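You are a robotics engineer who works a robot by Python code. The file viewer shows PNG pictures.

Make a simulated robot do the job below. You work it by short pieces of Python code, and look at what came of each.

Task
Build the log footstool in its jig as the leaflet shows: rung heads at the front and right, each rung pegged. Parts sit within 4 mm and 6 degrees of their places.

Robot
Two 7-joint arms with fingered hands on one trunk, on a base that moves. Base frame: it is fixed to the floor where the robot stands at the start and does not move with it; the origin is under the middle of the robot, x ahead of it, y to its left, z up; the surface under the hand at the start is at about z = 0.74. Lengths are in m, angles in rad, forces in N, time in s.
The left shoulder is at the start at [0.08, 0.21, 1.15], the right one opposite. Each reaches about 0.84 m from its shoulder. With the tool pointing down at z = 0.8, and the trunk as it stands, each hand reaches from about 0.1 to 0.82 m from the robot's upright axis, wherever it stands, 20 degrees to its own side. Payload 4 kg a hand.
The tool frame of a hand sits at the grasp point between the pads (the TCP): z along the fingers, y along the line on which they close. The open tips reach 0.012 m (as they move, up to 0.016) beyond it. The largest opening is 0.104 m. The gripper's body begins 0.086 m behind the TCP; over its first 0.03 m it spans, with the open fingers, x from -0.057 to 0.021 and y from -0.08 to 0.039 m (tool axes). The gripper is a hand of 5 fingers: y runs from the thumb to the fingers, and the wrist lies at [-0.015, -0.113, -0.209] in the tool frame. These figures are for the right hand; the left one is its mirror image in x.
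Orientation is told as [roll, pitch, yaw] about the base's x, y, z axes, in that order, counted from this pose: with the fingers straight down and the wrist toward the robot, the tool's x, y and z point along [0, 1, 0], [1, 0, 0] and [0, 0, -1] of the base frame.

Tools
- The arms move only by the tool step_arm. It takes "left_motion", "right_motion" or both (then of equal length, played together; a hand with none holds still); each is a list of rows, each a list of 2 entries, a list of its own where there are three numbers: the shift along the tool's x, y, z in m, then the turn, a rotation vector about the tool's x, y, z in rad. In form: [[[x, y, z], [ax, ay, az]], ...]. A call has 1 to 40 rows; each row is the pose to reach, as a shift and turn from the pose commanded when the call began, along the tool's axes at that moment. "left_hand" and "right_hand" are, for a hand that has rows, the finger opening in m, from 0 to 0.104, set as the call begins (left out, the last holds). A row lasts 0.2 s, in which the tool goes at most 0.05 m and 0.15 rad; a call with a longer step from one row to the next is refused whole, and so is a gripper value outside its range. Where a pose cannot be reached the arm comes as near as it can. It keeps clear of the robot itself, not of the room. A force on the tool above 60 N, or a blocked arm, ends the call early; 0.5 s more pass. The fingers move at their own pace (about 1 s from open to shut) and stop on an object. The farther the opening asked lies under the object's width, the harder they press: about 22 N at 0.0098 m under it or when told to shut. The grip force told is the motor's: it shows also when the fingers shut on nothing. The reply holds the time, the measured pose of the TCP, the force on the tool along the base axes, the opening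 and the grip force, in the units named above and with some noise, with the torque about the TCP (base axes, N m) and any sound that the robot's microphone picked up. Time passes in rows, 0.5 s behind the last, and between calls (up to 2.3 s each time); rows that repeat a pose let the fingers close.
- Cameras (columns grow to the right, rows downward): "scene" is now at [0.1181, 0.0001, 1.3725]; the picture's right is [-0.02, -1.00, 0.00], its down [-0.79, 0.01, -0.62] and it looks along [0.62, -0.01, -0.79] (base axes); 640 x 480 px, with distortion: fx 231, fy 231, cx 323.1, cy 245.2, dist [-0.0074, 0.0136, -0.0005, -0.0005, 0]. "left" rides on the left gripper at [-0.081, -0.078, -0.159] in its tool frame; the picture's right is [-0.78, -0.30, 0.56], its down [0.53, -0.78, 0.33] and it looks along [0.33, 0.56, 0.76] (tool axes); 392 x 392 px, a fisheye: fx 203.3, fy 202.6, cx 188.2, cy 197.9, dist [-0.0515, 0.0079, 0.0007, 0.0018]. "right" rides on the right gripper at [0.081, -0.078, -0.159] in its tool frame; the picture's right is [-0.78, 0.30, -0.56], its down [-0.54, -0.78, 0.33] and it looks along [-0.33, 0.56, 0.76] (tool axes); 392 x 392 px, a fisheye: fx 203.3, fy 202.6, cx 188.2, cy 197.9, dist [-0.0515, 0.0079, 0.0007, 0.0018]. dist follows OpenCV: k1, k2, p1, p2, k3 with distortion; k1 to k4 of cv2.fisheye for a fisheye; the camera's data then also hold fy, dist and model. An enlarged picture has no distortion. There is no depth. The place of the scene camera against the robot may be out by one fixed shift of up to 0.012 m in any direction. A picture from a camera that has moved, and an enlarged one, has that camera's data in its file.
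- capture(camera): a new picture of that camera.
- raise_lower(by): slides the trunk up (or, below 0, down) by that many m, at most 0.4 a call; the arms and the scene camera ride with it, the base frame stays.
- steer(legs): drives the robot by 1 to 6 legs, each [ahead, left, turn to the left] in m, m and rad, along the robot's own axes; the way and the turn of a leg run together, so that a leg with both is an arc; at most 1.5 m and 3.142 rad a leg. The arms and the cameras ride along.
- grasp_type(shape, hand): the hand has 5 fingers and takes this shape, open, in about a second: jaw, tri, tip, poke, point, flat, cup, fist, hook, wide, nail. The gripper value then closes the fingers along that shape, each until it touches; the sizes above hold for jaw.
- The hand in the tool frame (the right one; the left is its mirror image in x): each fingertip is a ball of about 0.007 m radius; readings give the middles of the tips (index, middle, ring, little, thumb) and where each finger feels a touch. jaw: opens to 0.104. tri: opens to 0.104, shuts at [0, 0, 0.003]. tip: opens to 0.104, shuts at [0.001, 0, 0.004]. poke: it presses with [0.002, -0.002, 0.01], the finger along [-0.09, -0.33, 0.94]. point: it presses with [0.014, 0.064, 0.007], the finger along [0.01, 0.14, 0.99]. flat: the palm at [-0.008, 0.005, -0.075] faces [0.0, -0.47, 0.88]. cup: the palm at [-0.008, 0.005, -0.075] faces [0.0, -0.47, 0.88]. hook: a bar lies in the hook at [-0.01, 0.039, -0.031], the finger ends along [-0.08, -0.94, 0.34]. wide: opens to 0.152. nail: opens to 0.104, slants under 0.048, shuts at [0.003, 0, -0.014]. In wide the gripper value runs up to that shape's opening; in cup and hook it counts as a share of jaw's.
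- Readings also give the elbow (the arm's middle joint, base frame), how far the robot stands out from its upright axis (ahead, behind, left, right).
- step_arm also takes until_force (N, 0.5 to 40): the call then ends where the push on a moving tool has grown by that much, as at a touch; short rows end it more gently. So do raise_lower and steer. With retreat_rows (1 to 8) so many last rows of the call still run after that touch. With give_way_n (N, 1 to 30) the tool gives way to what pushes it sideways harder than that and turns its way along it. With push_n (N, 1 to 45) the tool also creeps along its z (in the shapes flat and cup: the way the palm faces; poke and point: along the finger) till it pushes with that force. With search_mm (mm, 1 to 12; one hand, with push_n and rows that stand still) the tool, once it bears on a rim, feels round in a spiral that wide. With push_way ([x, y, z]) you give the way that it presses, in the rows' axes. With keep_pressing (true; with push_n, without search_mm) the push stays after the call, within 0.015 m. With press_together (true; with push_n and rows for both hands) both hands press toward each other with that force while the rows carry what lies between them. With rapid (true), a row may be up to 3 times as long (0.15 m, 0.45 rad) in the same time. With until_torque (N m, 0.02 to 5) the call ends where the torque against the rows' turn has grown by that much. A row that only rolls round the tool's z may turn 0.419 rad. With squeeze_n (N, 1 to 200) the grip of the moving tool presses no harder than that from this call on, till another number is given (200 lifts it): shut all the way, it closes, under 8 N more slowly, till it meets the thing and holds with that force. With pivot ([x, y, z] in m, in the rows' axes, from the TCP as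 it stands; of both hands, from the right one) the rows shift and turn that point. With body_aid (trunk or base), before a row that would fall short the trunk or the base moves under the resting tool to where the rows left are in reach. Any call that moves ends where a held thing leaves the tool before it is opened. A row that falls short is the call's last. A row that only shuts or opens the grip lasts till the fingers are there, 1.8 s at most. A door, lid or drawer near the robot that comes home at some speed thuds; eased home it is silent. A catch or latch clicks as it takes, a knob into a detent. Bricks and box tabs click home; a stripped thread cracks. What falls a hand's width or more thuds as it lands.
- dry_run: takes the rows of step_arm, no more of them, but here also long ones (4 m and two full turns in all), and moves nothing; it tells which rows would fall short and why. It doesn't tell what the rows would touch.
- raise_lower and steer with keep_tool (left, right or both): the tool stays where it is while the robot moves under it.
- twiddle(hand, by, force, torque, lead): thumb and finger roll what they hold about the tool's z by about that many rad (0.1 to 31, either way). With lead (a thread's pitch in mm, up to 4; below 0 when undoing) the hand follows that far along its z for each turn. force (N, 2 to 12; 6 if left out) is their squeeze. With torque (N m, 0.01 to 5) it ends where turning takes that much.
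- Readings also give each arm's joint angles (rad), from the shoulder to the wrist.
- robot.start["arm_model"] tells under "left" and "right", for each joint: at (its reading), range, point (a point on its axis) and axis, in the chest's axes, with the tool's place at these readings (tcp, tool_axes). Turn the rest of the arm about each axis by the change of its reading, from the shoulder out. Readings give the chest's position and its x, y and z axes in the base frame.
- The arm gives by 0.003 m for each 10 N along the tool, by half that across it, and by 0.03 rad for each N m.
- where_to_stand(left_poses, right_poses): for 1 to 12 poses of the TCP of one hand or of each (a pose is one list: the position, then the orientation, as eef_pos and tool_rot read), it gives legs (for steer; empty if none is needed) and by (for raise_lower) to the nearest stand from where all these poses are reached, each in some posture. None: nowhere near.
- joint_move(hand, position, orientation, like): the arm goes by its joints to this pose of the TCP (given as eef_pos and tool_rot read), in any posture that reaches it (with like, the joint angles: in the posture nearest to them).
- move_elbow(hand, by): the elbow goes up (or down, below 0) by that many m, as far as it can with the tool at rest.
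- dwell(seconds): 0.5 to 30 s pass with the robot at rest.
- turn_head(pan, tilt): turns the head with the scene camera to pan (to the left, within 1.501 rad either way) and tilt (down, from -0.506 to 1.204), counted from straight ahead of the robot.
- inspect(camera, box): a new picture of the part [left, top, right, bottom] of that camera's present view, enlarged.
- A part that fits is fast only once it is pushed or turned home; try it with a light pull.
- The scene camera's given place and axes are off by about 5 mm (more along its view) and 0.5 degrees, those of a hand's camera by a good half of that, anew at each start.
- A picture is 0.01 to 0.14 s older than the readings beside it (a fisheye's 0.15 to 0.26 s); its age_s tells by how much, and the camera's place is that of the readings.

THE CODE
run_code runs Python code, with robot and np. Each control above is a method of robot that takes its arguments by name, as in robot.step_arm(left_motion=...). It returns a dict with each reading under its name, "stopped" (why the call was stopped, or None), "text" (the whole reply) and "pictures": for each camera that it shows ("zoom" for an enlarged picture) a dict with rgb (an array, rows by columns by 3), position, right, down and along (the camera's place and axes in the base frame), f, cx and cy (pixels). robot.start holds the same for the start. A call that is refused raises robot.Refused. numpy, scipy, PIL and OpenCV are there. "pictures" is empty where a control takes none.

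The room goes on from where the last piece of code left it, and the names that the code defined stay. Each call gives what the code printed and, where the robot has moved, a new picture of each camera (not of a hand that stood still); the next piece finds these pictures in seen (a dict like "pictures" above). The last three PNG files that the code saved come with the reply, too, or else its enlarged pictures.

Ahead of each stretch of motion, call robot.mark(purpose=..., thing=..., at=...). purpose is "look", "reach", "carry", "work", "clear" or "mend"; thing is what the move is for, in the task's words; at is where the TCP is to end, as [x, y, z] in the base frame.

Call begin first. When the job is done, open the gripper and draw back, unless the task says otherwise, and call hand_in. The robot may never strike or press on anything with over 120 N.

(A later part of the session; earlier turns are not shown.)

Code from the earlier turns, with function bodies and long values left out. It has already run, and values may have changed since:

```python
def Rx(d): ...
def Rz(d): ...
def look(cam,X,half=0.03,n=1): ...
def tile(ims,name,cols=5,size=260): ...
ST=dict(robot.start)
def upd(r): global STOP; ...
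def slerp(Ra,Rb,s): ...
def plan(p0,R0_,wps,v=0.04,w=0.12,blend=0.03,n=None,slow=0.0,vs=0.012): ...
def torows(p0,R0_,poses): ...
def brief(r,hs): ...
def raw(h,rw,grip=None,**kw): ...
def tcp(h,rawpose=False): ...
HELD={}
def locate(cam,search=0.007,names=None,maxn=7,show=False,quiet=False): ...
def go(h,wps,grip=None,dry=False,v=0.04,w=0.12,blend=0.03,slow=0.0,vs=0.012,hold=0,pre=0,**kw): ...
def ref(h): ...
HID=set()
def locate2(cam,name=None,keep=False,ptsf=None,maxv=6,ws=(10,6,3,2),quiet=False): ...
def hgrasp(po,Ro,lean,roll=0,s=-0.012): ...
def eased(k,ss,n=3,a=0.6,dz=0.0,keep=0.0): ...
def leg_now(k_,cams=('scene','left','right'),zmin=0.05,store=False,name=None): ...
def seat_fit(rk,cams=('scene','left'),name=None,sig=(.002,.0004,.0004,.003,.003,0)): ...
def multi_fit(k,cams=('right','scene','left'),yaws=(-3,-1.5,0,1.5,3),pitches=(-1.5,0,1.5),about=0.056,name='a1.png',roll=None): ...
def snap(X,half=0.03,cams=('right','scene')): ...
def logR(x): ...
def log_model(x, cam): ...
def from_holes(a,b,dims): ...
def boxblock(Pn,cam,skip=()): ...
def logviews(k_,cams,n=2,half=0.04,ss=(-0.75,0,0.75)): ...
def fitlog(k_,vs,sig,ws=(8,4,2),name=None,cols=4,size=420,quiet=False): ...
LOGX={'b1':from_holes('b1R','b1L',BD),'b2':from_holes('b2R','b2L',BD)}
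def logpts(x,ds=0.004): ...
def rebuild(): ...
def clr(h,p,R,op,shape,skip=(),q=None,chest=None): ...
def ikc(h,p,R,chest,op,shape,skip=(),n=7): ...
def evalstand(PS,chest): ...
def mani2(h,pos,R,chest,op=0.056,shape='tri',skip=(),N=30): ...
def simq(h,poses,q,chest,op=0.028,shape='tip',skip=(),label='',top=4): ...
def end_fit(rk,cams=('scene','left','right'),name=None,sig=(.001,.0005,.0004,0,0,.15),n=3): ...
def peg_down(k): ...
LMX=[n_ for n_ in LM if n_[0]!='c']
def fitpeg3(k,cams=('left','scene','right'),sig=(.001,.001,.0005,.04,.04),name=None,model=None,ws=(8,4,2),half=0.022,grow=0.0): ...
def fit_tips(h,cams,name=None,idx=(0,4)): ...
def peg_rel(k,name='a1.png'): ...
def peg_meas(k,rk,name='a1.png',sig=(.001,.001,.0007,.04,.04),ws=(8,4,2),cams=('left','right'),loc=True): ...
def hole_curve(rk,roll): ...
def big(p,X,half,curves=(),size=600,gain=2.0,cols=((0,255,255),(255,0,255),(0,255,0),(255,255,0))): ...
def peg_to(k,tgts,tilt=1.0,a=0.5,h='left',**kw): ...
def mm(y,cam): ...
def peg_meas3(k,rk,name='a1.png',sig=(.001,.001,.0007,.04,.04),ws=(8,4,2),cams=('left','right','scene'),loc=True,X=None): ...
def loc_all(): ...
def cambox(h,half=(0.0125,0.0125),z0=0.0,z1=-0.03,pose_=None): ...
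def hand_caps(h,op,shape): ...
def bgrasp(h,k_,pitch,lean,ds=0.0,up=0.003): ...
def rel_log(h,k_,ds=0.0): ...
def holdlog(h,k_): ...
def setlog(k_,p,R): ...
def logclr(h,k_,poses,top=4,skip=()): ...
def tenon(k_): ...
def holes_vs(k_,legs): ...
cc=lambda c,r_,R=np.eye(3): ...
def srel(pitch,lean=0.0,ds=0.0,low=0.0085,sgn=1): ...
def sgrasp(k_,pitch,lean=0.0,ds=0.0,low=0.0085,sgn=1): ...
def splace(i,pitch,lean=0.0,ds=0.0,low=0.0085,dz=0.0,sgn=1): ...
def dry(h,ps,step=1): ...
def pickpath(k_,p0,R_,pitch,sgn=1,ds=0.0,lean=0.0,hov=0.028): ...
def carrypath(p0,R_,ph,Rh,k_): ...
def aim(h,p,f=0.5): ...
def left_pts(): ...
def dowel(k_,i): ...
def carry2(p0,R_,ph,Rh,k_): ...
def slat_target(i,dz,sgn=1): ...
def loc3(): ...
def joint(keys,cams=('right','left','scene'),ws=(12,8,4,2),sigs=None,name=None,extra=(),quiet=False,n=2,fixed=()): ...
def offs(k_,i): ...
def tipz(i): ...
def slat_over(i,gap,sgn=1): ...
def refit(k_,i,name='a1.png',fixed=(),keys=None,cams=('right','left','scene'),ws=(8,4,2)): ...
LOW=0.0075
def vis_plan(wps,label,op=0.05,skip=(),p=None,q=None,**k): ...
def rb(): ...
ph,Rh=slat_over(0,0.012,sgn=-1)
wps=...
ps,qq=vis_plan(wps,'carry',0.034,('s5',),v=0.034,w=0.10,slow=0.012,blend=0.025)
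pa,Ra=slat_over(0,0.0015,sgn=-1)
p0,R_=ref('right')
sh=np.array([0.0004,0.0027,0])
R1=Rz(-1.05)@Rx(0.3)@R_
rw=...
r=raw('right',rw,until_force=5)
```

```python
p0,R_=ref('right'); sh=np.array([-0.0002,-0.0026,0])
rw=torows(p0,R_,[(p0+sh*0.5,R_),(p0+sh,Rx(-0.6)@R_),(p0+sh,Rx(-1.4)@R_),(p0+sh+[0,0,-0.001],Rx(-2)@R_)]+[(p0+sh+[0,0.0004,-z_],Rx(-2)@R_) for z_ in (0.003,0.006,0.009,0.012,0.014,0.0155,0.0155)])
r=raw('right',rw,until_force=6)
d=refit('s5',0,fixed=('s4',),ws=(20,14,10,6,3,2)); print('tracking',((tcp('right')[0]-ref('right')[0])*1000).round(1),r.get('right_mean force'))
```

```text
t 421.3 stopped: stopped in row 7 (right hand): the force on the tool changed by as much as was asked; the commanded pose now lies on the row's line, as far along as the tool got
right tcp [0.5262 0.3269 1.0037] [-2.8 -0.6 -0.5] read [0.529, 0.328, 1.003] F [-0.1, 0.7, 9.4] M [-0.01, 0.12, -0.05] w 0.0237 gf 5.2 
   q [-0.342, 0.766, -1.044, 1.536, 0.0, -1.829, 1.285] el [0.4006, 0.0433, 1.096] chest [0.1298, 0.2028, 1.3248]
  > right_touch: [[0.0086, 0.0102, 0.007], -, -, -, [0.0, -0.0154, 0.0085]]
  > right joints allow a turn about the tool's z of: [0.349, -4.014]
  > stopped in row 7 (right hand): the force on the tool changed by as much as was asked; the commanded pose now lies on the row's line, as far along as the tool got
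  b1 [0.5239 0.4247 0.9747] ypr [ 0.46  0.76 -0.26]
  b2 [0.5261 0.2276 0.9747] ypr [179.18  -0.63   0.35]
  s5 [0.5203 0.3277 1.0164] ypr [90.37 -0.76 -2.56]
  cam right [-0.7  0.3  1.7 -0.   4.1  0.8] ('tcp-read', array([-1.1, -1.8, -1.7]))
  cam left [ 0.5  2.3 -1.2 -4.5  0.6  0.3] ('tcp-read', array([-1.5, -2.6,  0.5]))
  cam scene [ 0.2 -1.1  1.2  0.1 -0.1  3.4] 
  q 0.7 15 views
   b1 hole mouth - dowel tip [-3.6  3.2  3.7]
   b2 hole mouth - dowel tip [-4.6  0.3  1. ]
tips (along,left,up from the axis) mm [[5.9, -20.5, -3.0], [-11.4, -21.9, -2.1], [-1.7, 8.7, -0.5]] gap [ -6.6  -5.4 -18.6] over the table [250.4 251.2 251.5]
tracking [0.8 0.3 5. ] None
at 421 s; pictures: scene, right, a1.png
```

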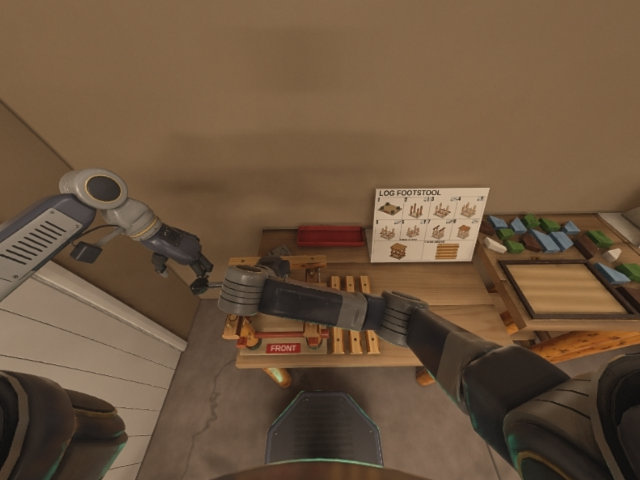

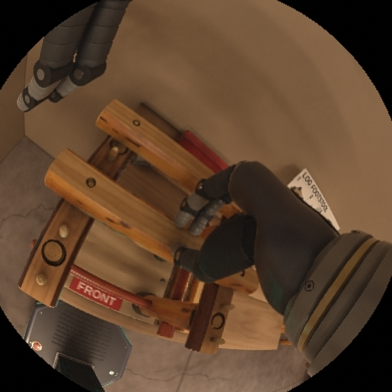

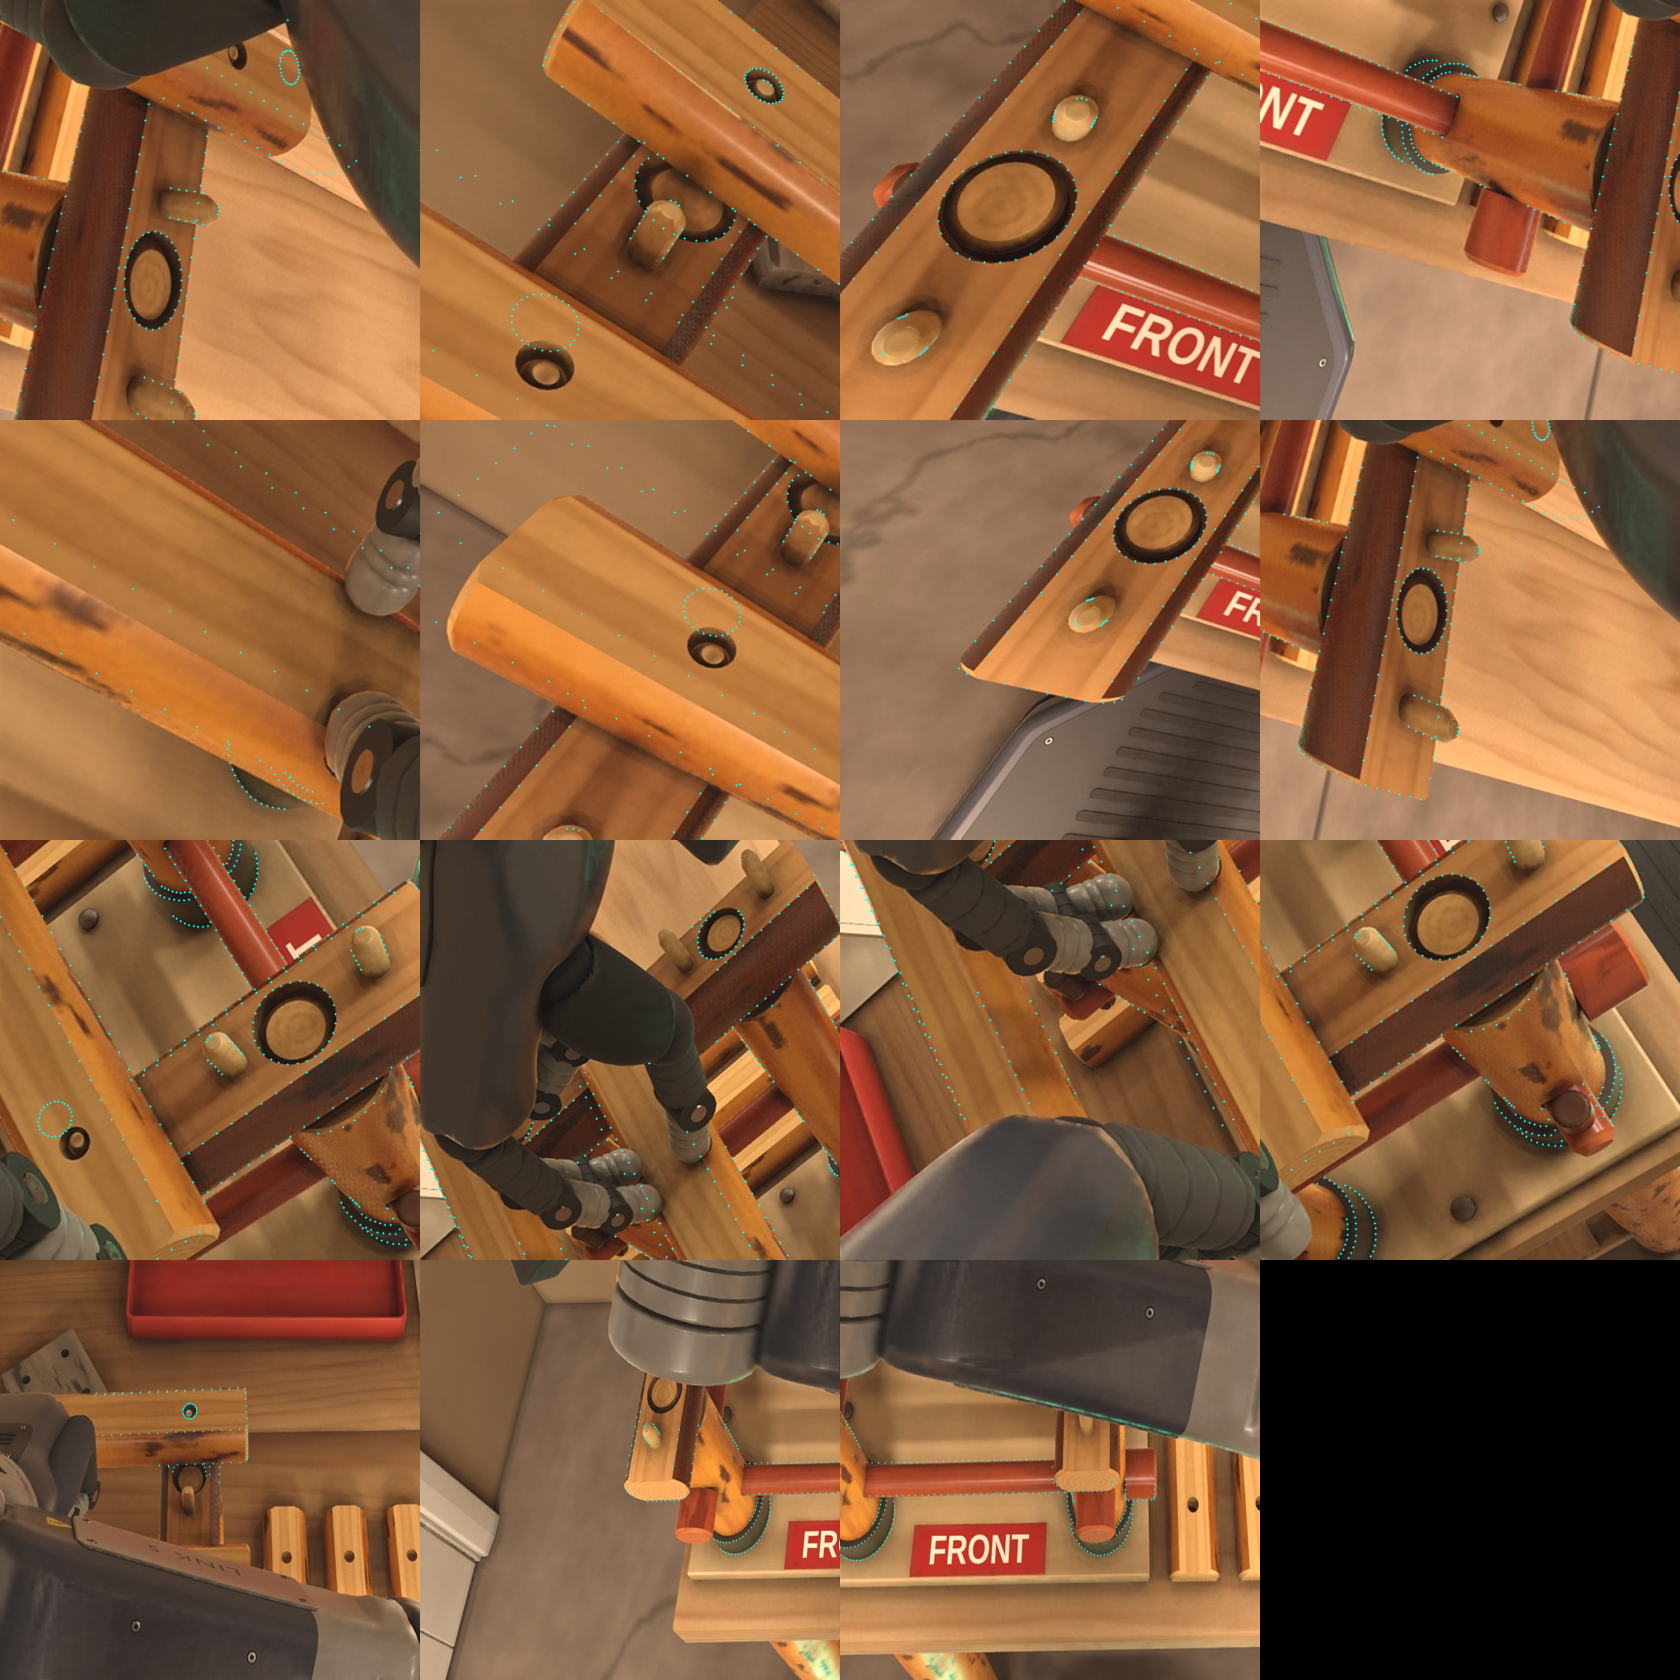

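```python
HELD['what']=()
LOGX['s5'][:6]=[0.5252,0.3260,0.9955,np.radians(90.6),0,0]
sg={'b1':[0.001,0.001,0.0003,0.01,0.002,0.01],'b2':[0.001,0.001,0.0003,0.01,0.002,0.01],'s4':[0.001,0.001,0.0005,0.01,0.004,0.01]}
for k_ in ('b1','b2'): LOGX[k_][4]=0; LOGX[k_][2]=0.9745
joint(['b1','b2','s4','s5'],sigs=sg,name='a1.png',ws=(12,8,4,2)); offs('s5',0); offs('s4',2)
for i in range(-2,3): print(i,dowel('b1',i),dowel('b2',i),np.linalg.norm(dowel('b1',i)-dowel('b2',i)).round(4))
```

```text
b1 [0.524  0.4251 0.9744] ypr [ 0.41  0.26 -0.11]
  b2 [0.5261 0.2275 0.9747] ypr [179.29  -0.22   0.35]
  s4 [0.6163 0.3258 0.9949] ypr [-88.8    0.06  -0.87]
  s5 [0.5254 0.3259 0.9939] ypr [90.36 -0.15  0.4 ]
  cam right [ 0.  -0.3 -0.2 -0.6  0.9  1.4] ('tcp-read', array([-1.1, -1.5, -1.4]))
  cam left [-0.4 -1.9  0.8  3.8 -1.   0.3] ('tcp-read', array([-1.3, -1.5, -0.3]))
  cam scene [ 0.2 -0.1 -0.1  0.1  0.1  0.1] 
  q 0.77 15 views
   b1 hole mouth - dowel tip [  0.5   0.8 -19.7]
   b2 hole mouth - dowel tip [ -0.3  -1.7 -20.4]
   b1 hole mouth - dowel tip [ -2.3   0.  -18.4]
   b2 hole mouth - dowel tip [ -0.1  -0.7 -18.9]
-2 [0.4321 0.4245 0.9947] [0.4342 0.2288 0.9948] 0.1957
-1 [0.4781 0.4248 0.9945] [0.4802 0.2282 0.9946] 0.1966
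0 [0.5241 0.4251 0.9942] [0.5262 0.2277 0.9945] 0.1975
1 [0.5701 0.4255 0.994 ] [0.5722 0.2271 0.9943] 0.1984
2 [0.6161 0.4258 0.9938] [0.6182 0.2265 0.9941] 0.1993
at 421 s; pictures: a1.png
```

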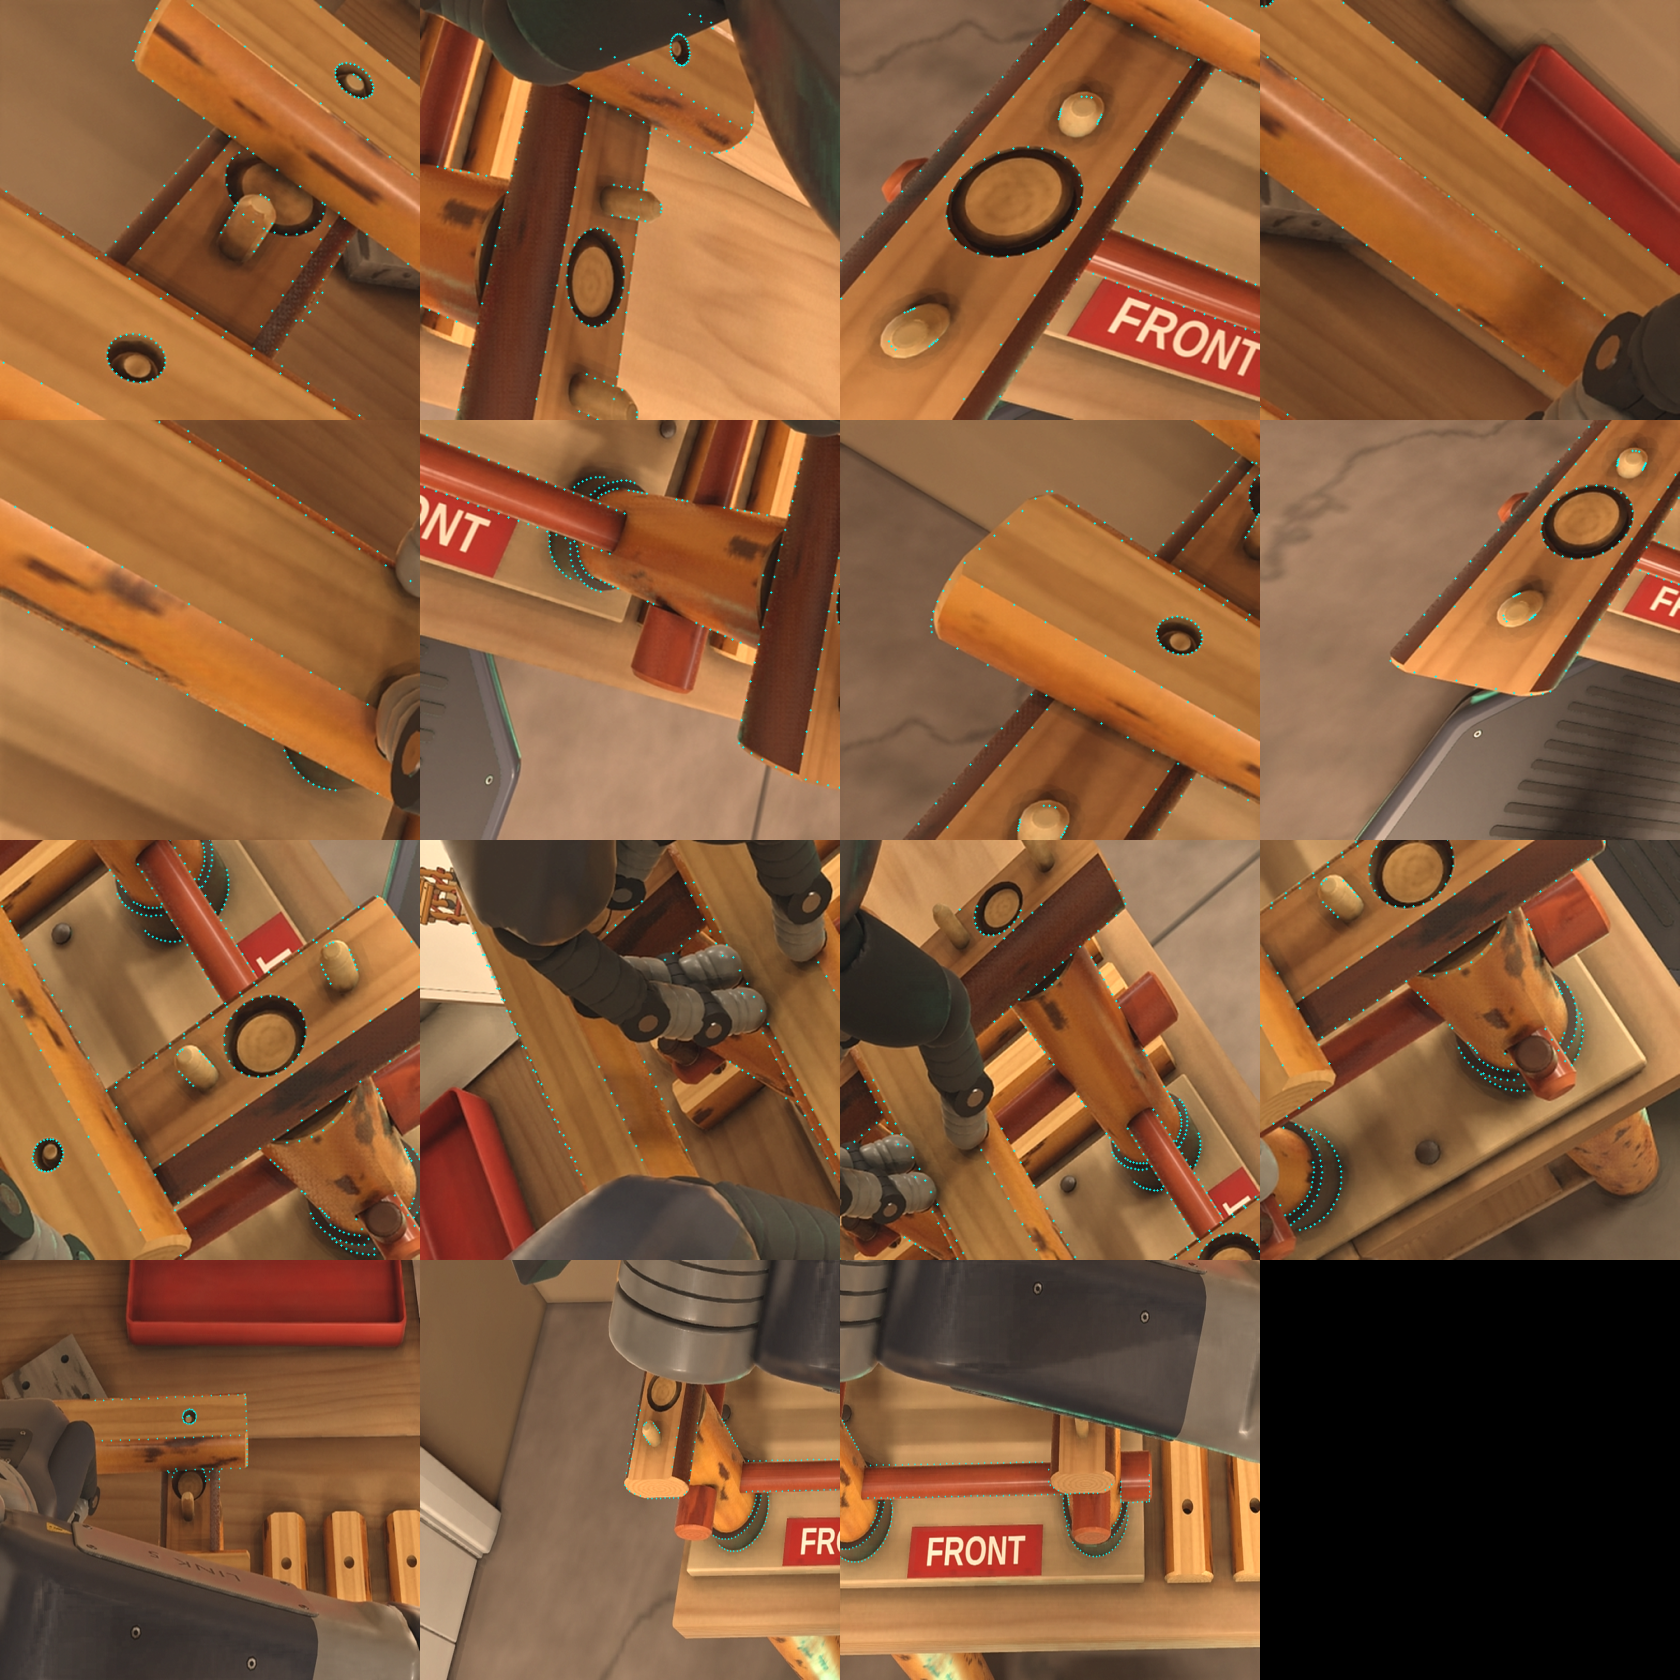

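```python
rb(); q0=np.array(ST['right_joint angles']); ch=np.array(ST['chest position'])
def evalch(chest):
    out=[]; q=q0.copy(); import io,contextlib
    for k_,i in (('s3',-2),('s2',-1),('s1',1)):
        pg,Rg=sgrasp(k_,0,low=LOW); ph,Rh=splace(i,0,low=LOW,dz=0.032); p0,R_=splace(0,0,low=LOW,dz=0.04)
        f=io.StringIO()
        with contextlib.redirect_stdout(f):
            q=simq('right',plan(p0,R_,[(np.array([0.56,0.12,1.03]),slerp(R_,Rg,0.7)),(pg+[0,0,0.12],Rg),(pg,Rg)]),q,chest,0.048,'tri',(k_,),'',0); qa=q.copy()
            q=simq('right',plan(pg,Rg,[(pg+[0,0,0.12],Rg),(np.array([0.56,0.1,1.04]),slerp(Rg,Rh,0.15)),(np.array([ph[0]+0.02,0.25,1.045]),slerp(Rg,Rh,0.85)),(ph+[0,0,0.02],Rh),(ph,Rh)]),q,chest,0.034,'tri',(k_,),'',0)
        L=f.getvalue().split('\n'); out.append(k_+' pick '+L[0].split('rows')[1].split(' q ')[0]+' q4 %.2f'%qa[3]+' | carry'+L[1].split('rows')[1].split(' q ')[0]+' q6 %.2f'%q[5])
    print(np.round(chest,2)); [print('    ',o) for o in out]
for c in [ch,ch+[0,0,0.07],ch+[-0.06,0,0],ch+[-0.06,0,0.03],ch+[-0.09,0,0],ch+[-0.04,0.05,0.03],ch+[-0.06,-0.04,0.02]]: evalch(c)
```

```text
[0.13 0.2  1.32]
     s3 pick  err 0.0001 margin 0.18 q4 0.91 | carry err 0.019 margin 0.0 q6 -2.01
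     s2 pick  err 0.0001 margin 0.18 q4 0.94 | carry err 0.0001 margin 0.05 q6 -1.92
     s1 pick  err 0.0001 margin 0.18 q4 0.93 | carry err 0.0001 margin 0.26 q6 -1.72
[0.13 0.2  1.39]
     s3 pick  err 0.0001 margin 0.36 q4 0.50 | carry err 0.0002 margin 0.16 q6 -1.82
     s2 pick  err 0.0002 margin 0.36 q4 0.54 | carry err 0.0002 margin 0.25 q6 -1.73
     s1 pick  err 0.0002 margin 0.36 q4 0.52 | carry err 0.0001 margin 0.43 q6 -1.55
[0.07 0.2  1.32]
     s3 pick  err 0.0001 margin 0.31 q4 0.57 | carry err 0.0001 margin 0.08 q6 -1.90
     s2 pick  err 0.0001 margin 0.31 q4 0.61 | carry err 0.0001 margin 0.19 q6 -1.79
     s1 pick  err 0.0001 margin 0.32 q4 0.59 | carry err 0.0001 margin 0.42 q6 -1.57
[0.07 0.2  1.35]
     s3 pick  err 0.0002 margin 0.31 q4 0.34 | carry err 0.0001 margin 0.16 q6 -1.82
     s2 pick  err 0.0002 margin 0.36 q4 0.40 | carry err 0.0001 margin 0.26 q6 -1.72
     s1 pick  err 0.0002 margin 0.34 q4 0.38 | carry err 0.0001 margin 0.43 q6 -1.50
[0.04 0.2  1.32]
     s3 pick  err 0.0002 margin 0.26 q4 0.30 | carry err 0.0001 margin 0.15 q6 -1.83
     s2 pick  err 0.0002 margin 0.32 q4 0.35 | carry err 0.0001 margin 0.26 q6 -1.72
     s1 pick  err 0.0002 margin 0.3 q4 0.33 | carry err 0.0001 margin 0.38 q6 -1.49
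[0.09 0.25 1.35]
     s3 pick  err 0.0002 margin 0.33 q4 0.42 | carry err 0.0002 margin 0.12 q6 -1.86
     s2 pick  err 0.0002 margin 0.33 q4 0.52 | carry err 0.0002 margin 0.21 q6 -1.77
     s1 pick  err 0.0002 margin 0.33 q4 0.56 | carry err 0.0001 margin 0.41 q6 -1.57
[0.07 0.16 1.34]
     s3 pick  err 0.0002 margin 0.38 q4 0.47 | carry err 0.0001 margin 0.16 q6 -1.82
     s2 pick  err 0.0002 margin 0.39 q4 0.47 | carry err 0.0001 margin 0.26 q6 -1.72
     s1 pick  err 0.0002 margin 0.37 q4 0.41 | carry err 0.0001 margin 0.45 q6 -1.49
at 421 s; pictures: none, as the robot has not moved
```

```python
robot.mark(purpose='clear',thing='second slat',at=[float(a) for a in tcp('right')[0]+[0,0,0.065]])
r=upd(robot.raise_lower(by=0.07)); brief(r,['left','right']); print(r['stopped'])
locate('scene'); rb()
vs=logviews('s3',['scene']); fitlog('s3',vs,[0.002,0.002,0.0001,0.02,0,0])
p0,R_=ref('right'); pg,Rg=sgrasp('s3',0,low=LOW)
def pick2(p0,R_,pg,Rg,hov=0.028,dy=0.0): return [(np.array([0.5*(p0[0]+pg[0]),0.17,max(p0[2]-0.01,1.04)]),slerp(R_,Rg,0.5)),(np.array([pg[0],min(pg[1]+0.03,0.09),0.97]),slerp(R_,Rg,0.9)),(pg+[0,dy,0.09],Rg),(pg+[0,0,0.05],Rg),(pg+[0,0,hov],Rg)]
wps=pick2(p0,R_,pg,Rg); ps,qq=vis_plan(wps,'s3',0.048,v=0.04); print(dry('right',ps+[(pg,Rg)])); print(clr('right',pg,Rg,0.047,'tri',('table',),qq,ST['chest position'])[:4])
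```

```text
t 422.4 stopped: the held thing left the tool; the commanded pose is now the measured one
left tcp [0.5263 0.5316 1.0944] [ -3.8  18.3 -89.9] read [0.5269, 0.5316, 1.0945] F [-0.1, -0.7, 0.3] M [-0.03, -0.02, -0.03] w 0.0592 gf 0.0 
   q [1.243, 1.389, -1.459, 1.635, 1.719, -1.618, -1.145] el [0.2815, 0.6981, 1.2893] chest [0.1317, 0.2042, 1.3453]
right tcp [0.5283 0.3258 1.0253] [-3.2 -0.5 -0.5] read [0.5292, 0.3277, 1.025] F [0.2, -0.4, -0.3] M [0.0, -0.01, 0.01] w 0.007 gf 0.0 
   q [-0.339, 0.764, -1.045, 1.539, 0.0, -1.833, 1.283] el [0.4028, 0.0384, 1.1236] chest [0.1317, 0.2042, 1.3453]
  > stopped: the held thing left the tool; the commanded pose is now the measured one
the held thing left the tool; the commanded pose is now the measured one
  located scene ['cFR', 's1f', 's2f', 'cFL', 's3f', 's1b', 's2b'] [ 0.3  0.3 -0.6] [-0.7  0.3 -0. ] err [0.17 0.06 0.04 0.08 0.02 0.14 0.09]
s3 [0.5599 0.0346 0.7611] ypr [-0.05  0.    0.  ] q 0.82 
s3 19 rows err 0.0001 margin 0.19 q [ 0.86  0.57 -1.33  0.95  1.3  -1.16 -1.68] el [ 0.3  -0.14  1.09] [(13, 's2', 'tip0', 18), (16, 's3', 'thumbtip', 18), (24, 's5', 'thumbtip', 0), (29, 'b2', 'tip1', 4), (29, 'table', 'thumbtip', 18)]
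['every row is in reach']
[(-6, 's2', 'finger0'), (2, 's3', 'thumbtip'), (43, 's1', 'finger0'), (90, 'r1', 'finger1')]
at 422 s; pictures: scene, right, left, 9526_zoom.png, 9527_zoom.png, 9528_zoom.png
```

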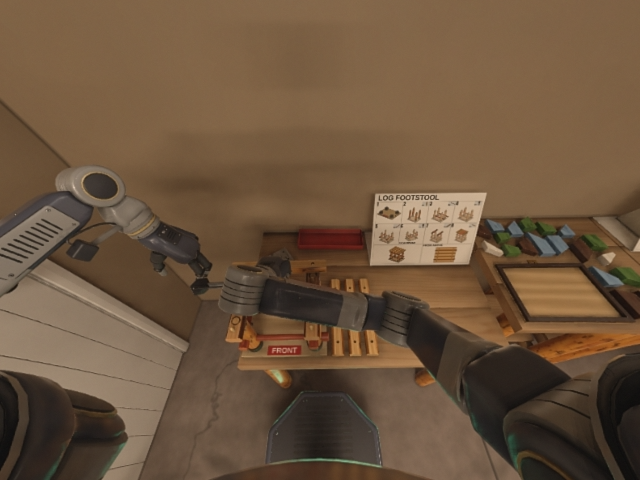

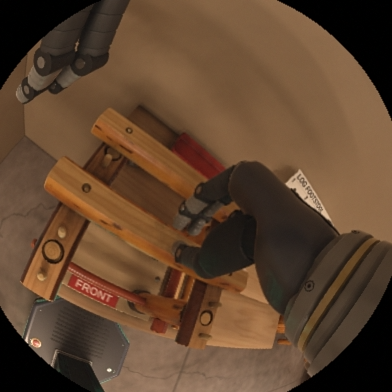

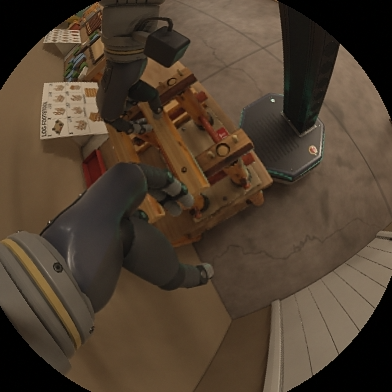

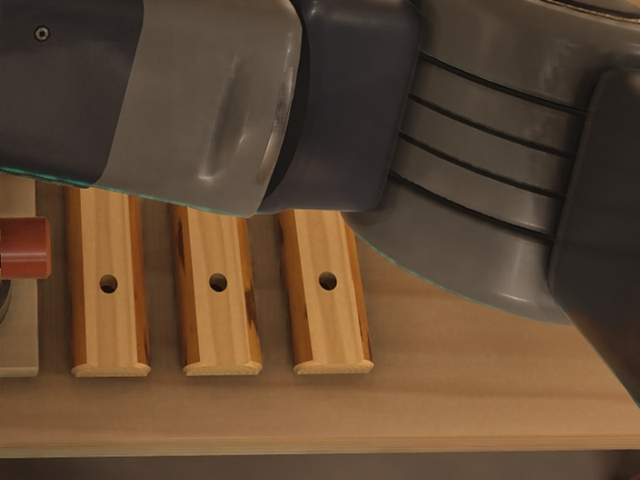

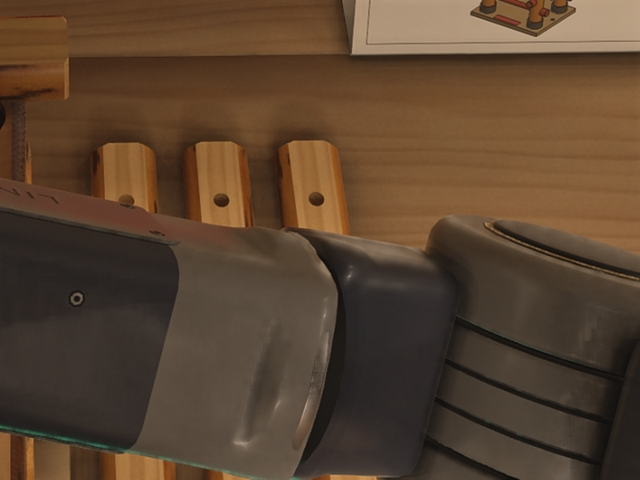

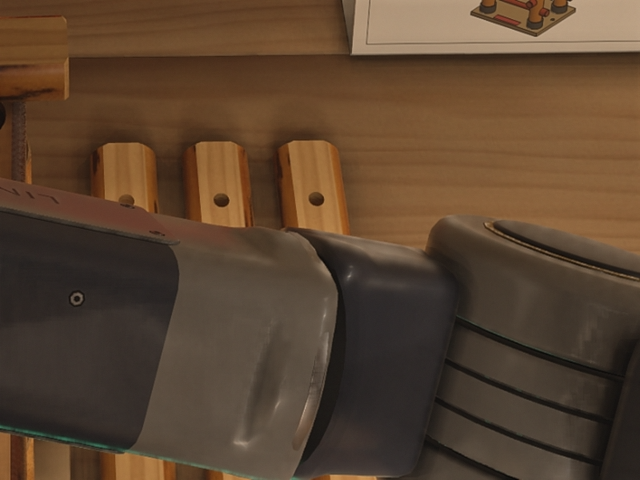

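```python
r=upd(robot.raise_lower(by=0.05)); brief(r,['right']); print(r['stopped'])
rb(); p0,R_=ref('right'); pg,Rg=sgrasp('s3',0,low=LOW)
wps=pick2(p0,R_,pg,Rg,hov=0.026); ps,qq=vis_plan(wps,'s3',0.048,v=0.04); print(dry('right',ps+[(pg,Rg)]))
robot.mark(purpose='reach',thing='third slat',at=[float(a) for a in pg])
r=go('right',wps,grip=0.048,v=0.04,hold=2)
locate('scene',quiet=True); locate('right',names=LMX)
vs=logviews('s3',['right','scene']); fitlog('s3',vs,[0.002,0.002,0.0003,0.02,0,0]); rel_log('right','s3'); print('tracking',((tcp('right')[0]-ref('right')[0])*1000).round(1))
p,R=tcp('right'); ims=[]
for cam in ('right','scene'):
    c=p+R@[0.009,0.03,-0.015]; v=look(cam,c,0.03,n=3); caps=[c_ for c_ in hand_caps('right',ST['right_gripper_width'],'tri') if c_[0] in('tip0','finger0')]
    cur=[np.array([p+R@a for c_ in caps for a in np.linspace(c_[1],c_[2],12)]),np.array([p+R@[0.0175,y_,z_] for y_ in np.arange(0.02,0.0601,0.01) for z_ in np.arange(-0.04,0.0101,0.01)])]
    ims.append(big(v,c,0.035,cur,size=800,gain=1.5))
tile(ims,'a1.png',2,800)
```

```text
t 423.6 stopped: None
right tcp [0.5274 0.326  1.0739] [-3.1 -0.5 -0.5] read [0.5284, 0.3267, 1.0742] F [0.7, -0.4, 0.4] M [-0.03, -0.02, 0.02] w 0.0001 gf 18.0 
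   q [-0.339, 0.763, -1.047, 1.541, -0.002, -1.834, 1.285] el [0.4037, 0.043, 1.1711] chest [0.1302, 0.2028, 1.3949]
None
s3 20 rows err 0.0002 margin 0.2 q [ 0.69  0.59 -1.32  0.68  1.47 -1.03 -1.86] el [ 0.32 -0.13  1.14] [(11, 's2', 'tip0', 19), (15, 's3', 'thumbtip', 19), (27, 'table', 'thumbtip', 19), (37, 's5', 'tip0', 9), (45, 's4', 'finger1', 10)]
['every row is in reach']
t 428.8 stopped: None
right tcp [0.5586 0.033  0.7809] [ 0.1 -0.  89.8] read [0.5601, 0.0338, 0.7803] F [-0.3, 0.1, 0.0] M [-0.02, -0.01, -0.03] w 0.0476 gf 0.0 
   q [0.712, 0.574, -1.299, 0.7, 1.44, -1.042, -1.855] el [0.3204, -0.1284, 1.1448] chest [0.1309, 0.2022, 1.397]
  > right joints allow a turn about the tool's z of: [1.047, -0.698]
  located right ['s3f', 's2f', 's1f'] [ 0.1  0.1 -0.5] [-0.7 -0.1 -0.7] err [0.01 0.03 0.02]
    tcp [0.5588 0.0329 0.7803] minus given [ 0.2 -0.1 -0.6] minus read [-1.3 -0.9 -0. ] rot-read [ 0.2  0.5 -1.2]
s3 [0.5597 0.0346 0.7609] ypr [-0.02  0.    0.  ] q 0.73 
tips (along,left,up from the axis) mm [[-9.6, 29.1, 32.0], [8.3, 28.9, 30.8], [-0.4, -34.1, 32.0]] gap [15.8 14.8 19.3] over the table [28.9 27.6 28.9]
tracking [-0.1 -1.3  1.4]
at 429 s; pictures: scene, right, left, a1.png
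```

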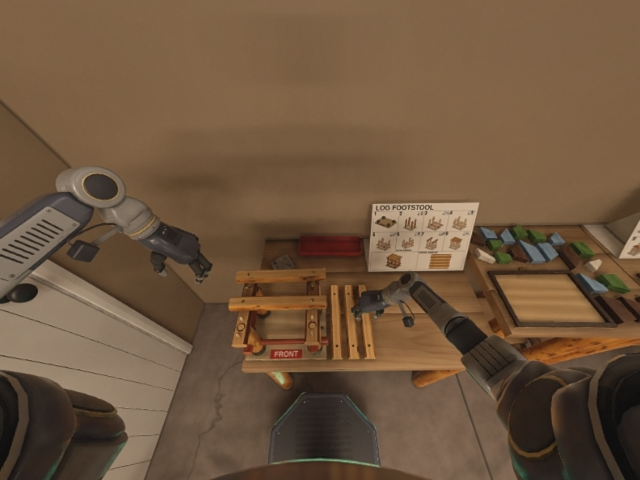

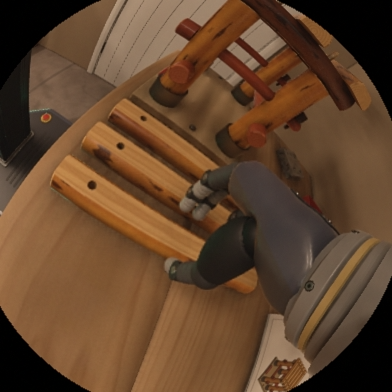

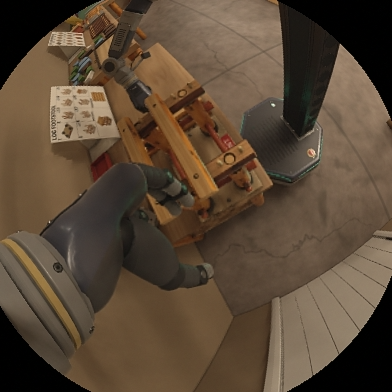

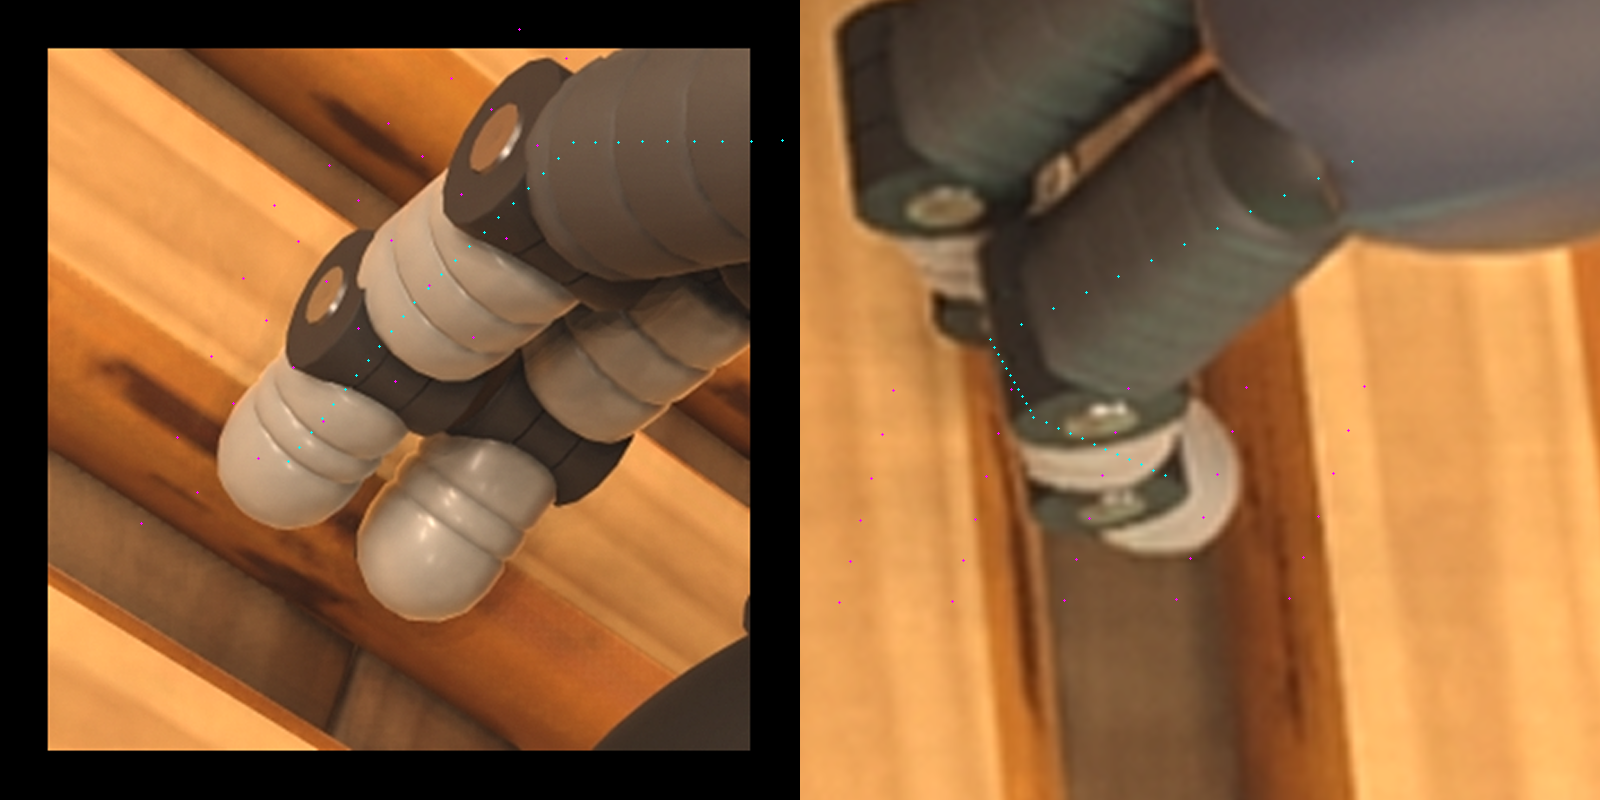

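```python
_hc2=hand_caps
def hand_caps(h,op,shape):
    out=_hc2(h,op,shape)
    if shape!='tri' or not 0.028<op<0.06: return out
    t=op/2+0.007; s=1 if h=='right' else -1; res=[c_ for c_ in out if not c_[0].startswith(('finger','tip'))]; k=(0.031-t)
    for i,(x,xb) in enumerate(((0.0088,0.012),(-0.0088,-0.009))):
        dip=np.array([s*x,t+0.0075+0.35*k,-0.012+0.2*k]); pip=np.array([s*(x+xb)/2,t+0.011+0.75*k,-0.033+0.15*k])
        res+=[('finger%d'%i,np.array([s*xb,.025,-.075]),pip,0.0095),('finger%d'%i,pip,dip,0.008),('tip%d'%i,dip,np.array([s*x,t,0.004]),0.0075)]
    return res
pt=aim('right',pg+[0,-0.0032,-0.0008])
r=go('right',[(pt+[0,0.0008,0.012],Rg),(pt,Rg)],v=0.008,blend=0.005,hold=1,until_force=7)
locate('scene',quiet=True); locate('right',names=LMX,quiet=True); vs=logviews('s3',['right','scene']); fitlog('s3',vs,[0.002,0.002,0.0003,0.02,0,0],ws=(12,8,4,2)); d=rel_log('right','s3')
```

```text
t 430.5 stopped: stopped in row 5 (right hand): the force on the tool changed by as much as was asked; the commanded pose now lies on the row's line, as far along as the tool got
right tcp [0.5602 0.0326 0.7608] [ 0.1 -0.4 89.9] read [0.5615, 0.0344, 0.7603] F [-0.4, -0.2, 1.0] M [0.05, -0.02, -0.05] w 0.0479 gf 0.0 
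   q [0.604, 0.581, -1.227, 0.552, 1.508, -1.014, -1.962] el [0.3288, -0.1154, 1.1433] chest [0.131, 0.2022, 1.3969]
  > right_touch: [-, [-0.0088, 0.0469, 0.0002], -, -, -]
  > right joints allow a turn about the tool's z of: [1.92, -0.349]
  > stopped in row 5 (right hand): the force on the tool changed by as much as was asked; the commanded pose now lies on the row's line, as far along as the tool got
s3 [0.5597 0.0346 0.7608] ypr [-0.05  0.    0.  ] q 0.82 
tips (along,left,up from the axis) mm [[-8.1, 30.6, 12.6], [9.8, 30.4, 11.4], [1.3, -32.5, 12.1]] gap [5.7 5.1 7.3] over the table [9.4 8.2 8.9]
at 430 s; pictures: scene, right, 9688_zoom.png, 9689_zoom.png, 9690_zoom.png
```

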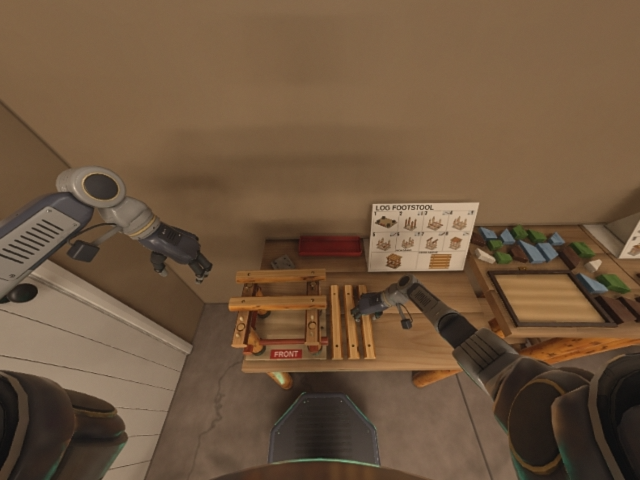

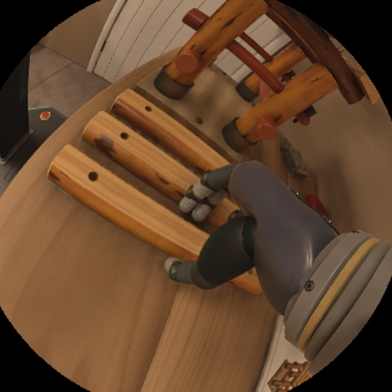

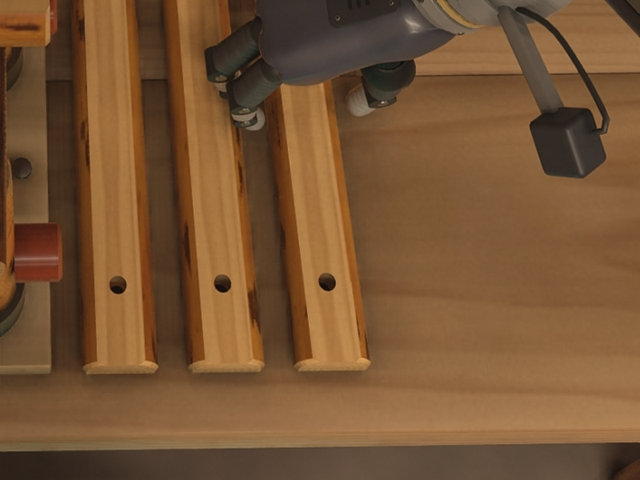

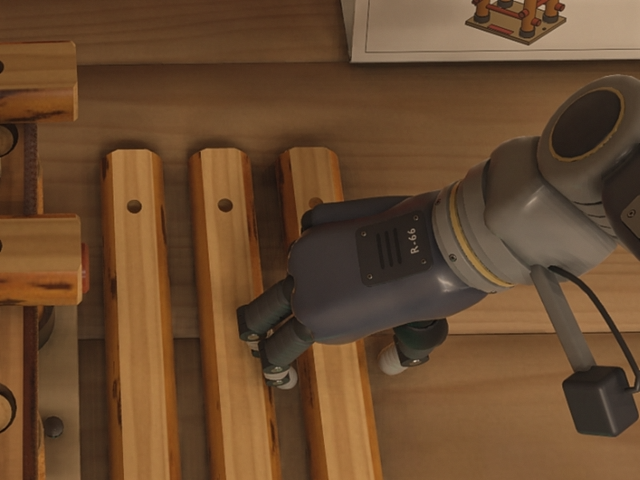

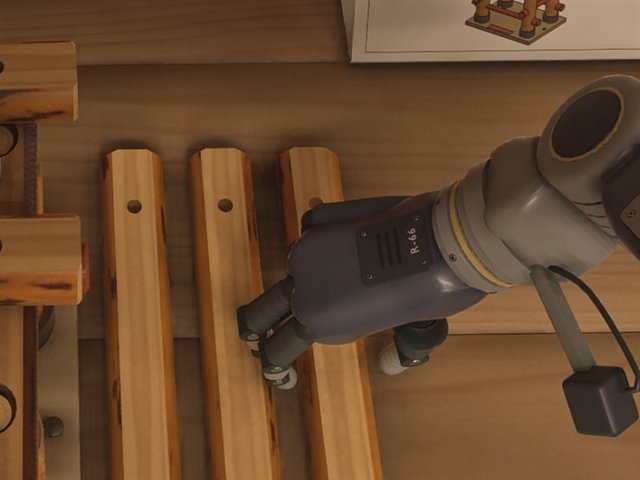

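```python
_hc3=hand_caps
def hand_caps(h,op,shape):
    new=_hc3(h,op,shape); old=_hc2(h,op,shape)
    return [c_ for c_ in new if c_[0] not in('finger1','tip1')]+[c_ for c_ in old if c_[0] in('finger1','tip1')]
p0,R_=ref('right'); pc=tcp('right')[0]; print(pc-p0)
pt=np.array([0.5597,0.0215,pg[2]-0.0012])
r=go('right',[(np.array([0.5597,0.0245,pc[2]-0.001]),Rg),(pt+[0,0,0.003],Rg),(pt,Rg)],v=0.005,blend=0.003,hold=1,until_force=8)
LOGX['s3'][1]=0.027; HID.update(['s3f','s3b'])
locate('scene',quiet=True); locate('right',names=LMX); vs=logviews('s3',['right','scene']); fitlog('s3',vs,[0.003,0.003,0.0003,0.04,0,0],ws=(20,12,8,4,2),name='a1.png'); d=rel_log('right','s3')
```

```text
[0.0005 0.0001 0.0008]
t 431.9 stopped: None
right tcp [0.5598 0.0208 0.7525] [ 0.1  0.1 90. ] read [0.561, 0.0222, 0.7526] F [-0.1, 1.3, 0.8] M [0.06, -0.03, 0.01] w 0.0486 gf 0.0 
   q [0.576, 0.593, -1.199, 0.482, 1.529, -1.016, -2.016] el [0.3359, -0.1093, 1.1453] chest [0.1307, 0.2025, 1.397]
  > right_touch: [[0.0091, 0.0251, 0.0043], [-0.013, 0.0311, 0.0116], -, -, -]
  > right joints allow a turn about the tool's z of: [1.92, -0.349]
  NOT located right ['s2f', 's1f']
s3 [0.5599 0.0261 0.7596] ypr [-0.39  0.    0.  ] q 0.79 
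tips (along,left,up from the axis) mm [[-9.1, 25.4, 5.4], [8.8, 26.9, 5.0], [0.8, -37.6, 5.6]] gap [-1.4  0.  10.6] over the table [1.  0.6 1.2]
at 432 s; pictures: scene, right, a1.png
```

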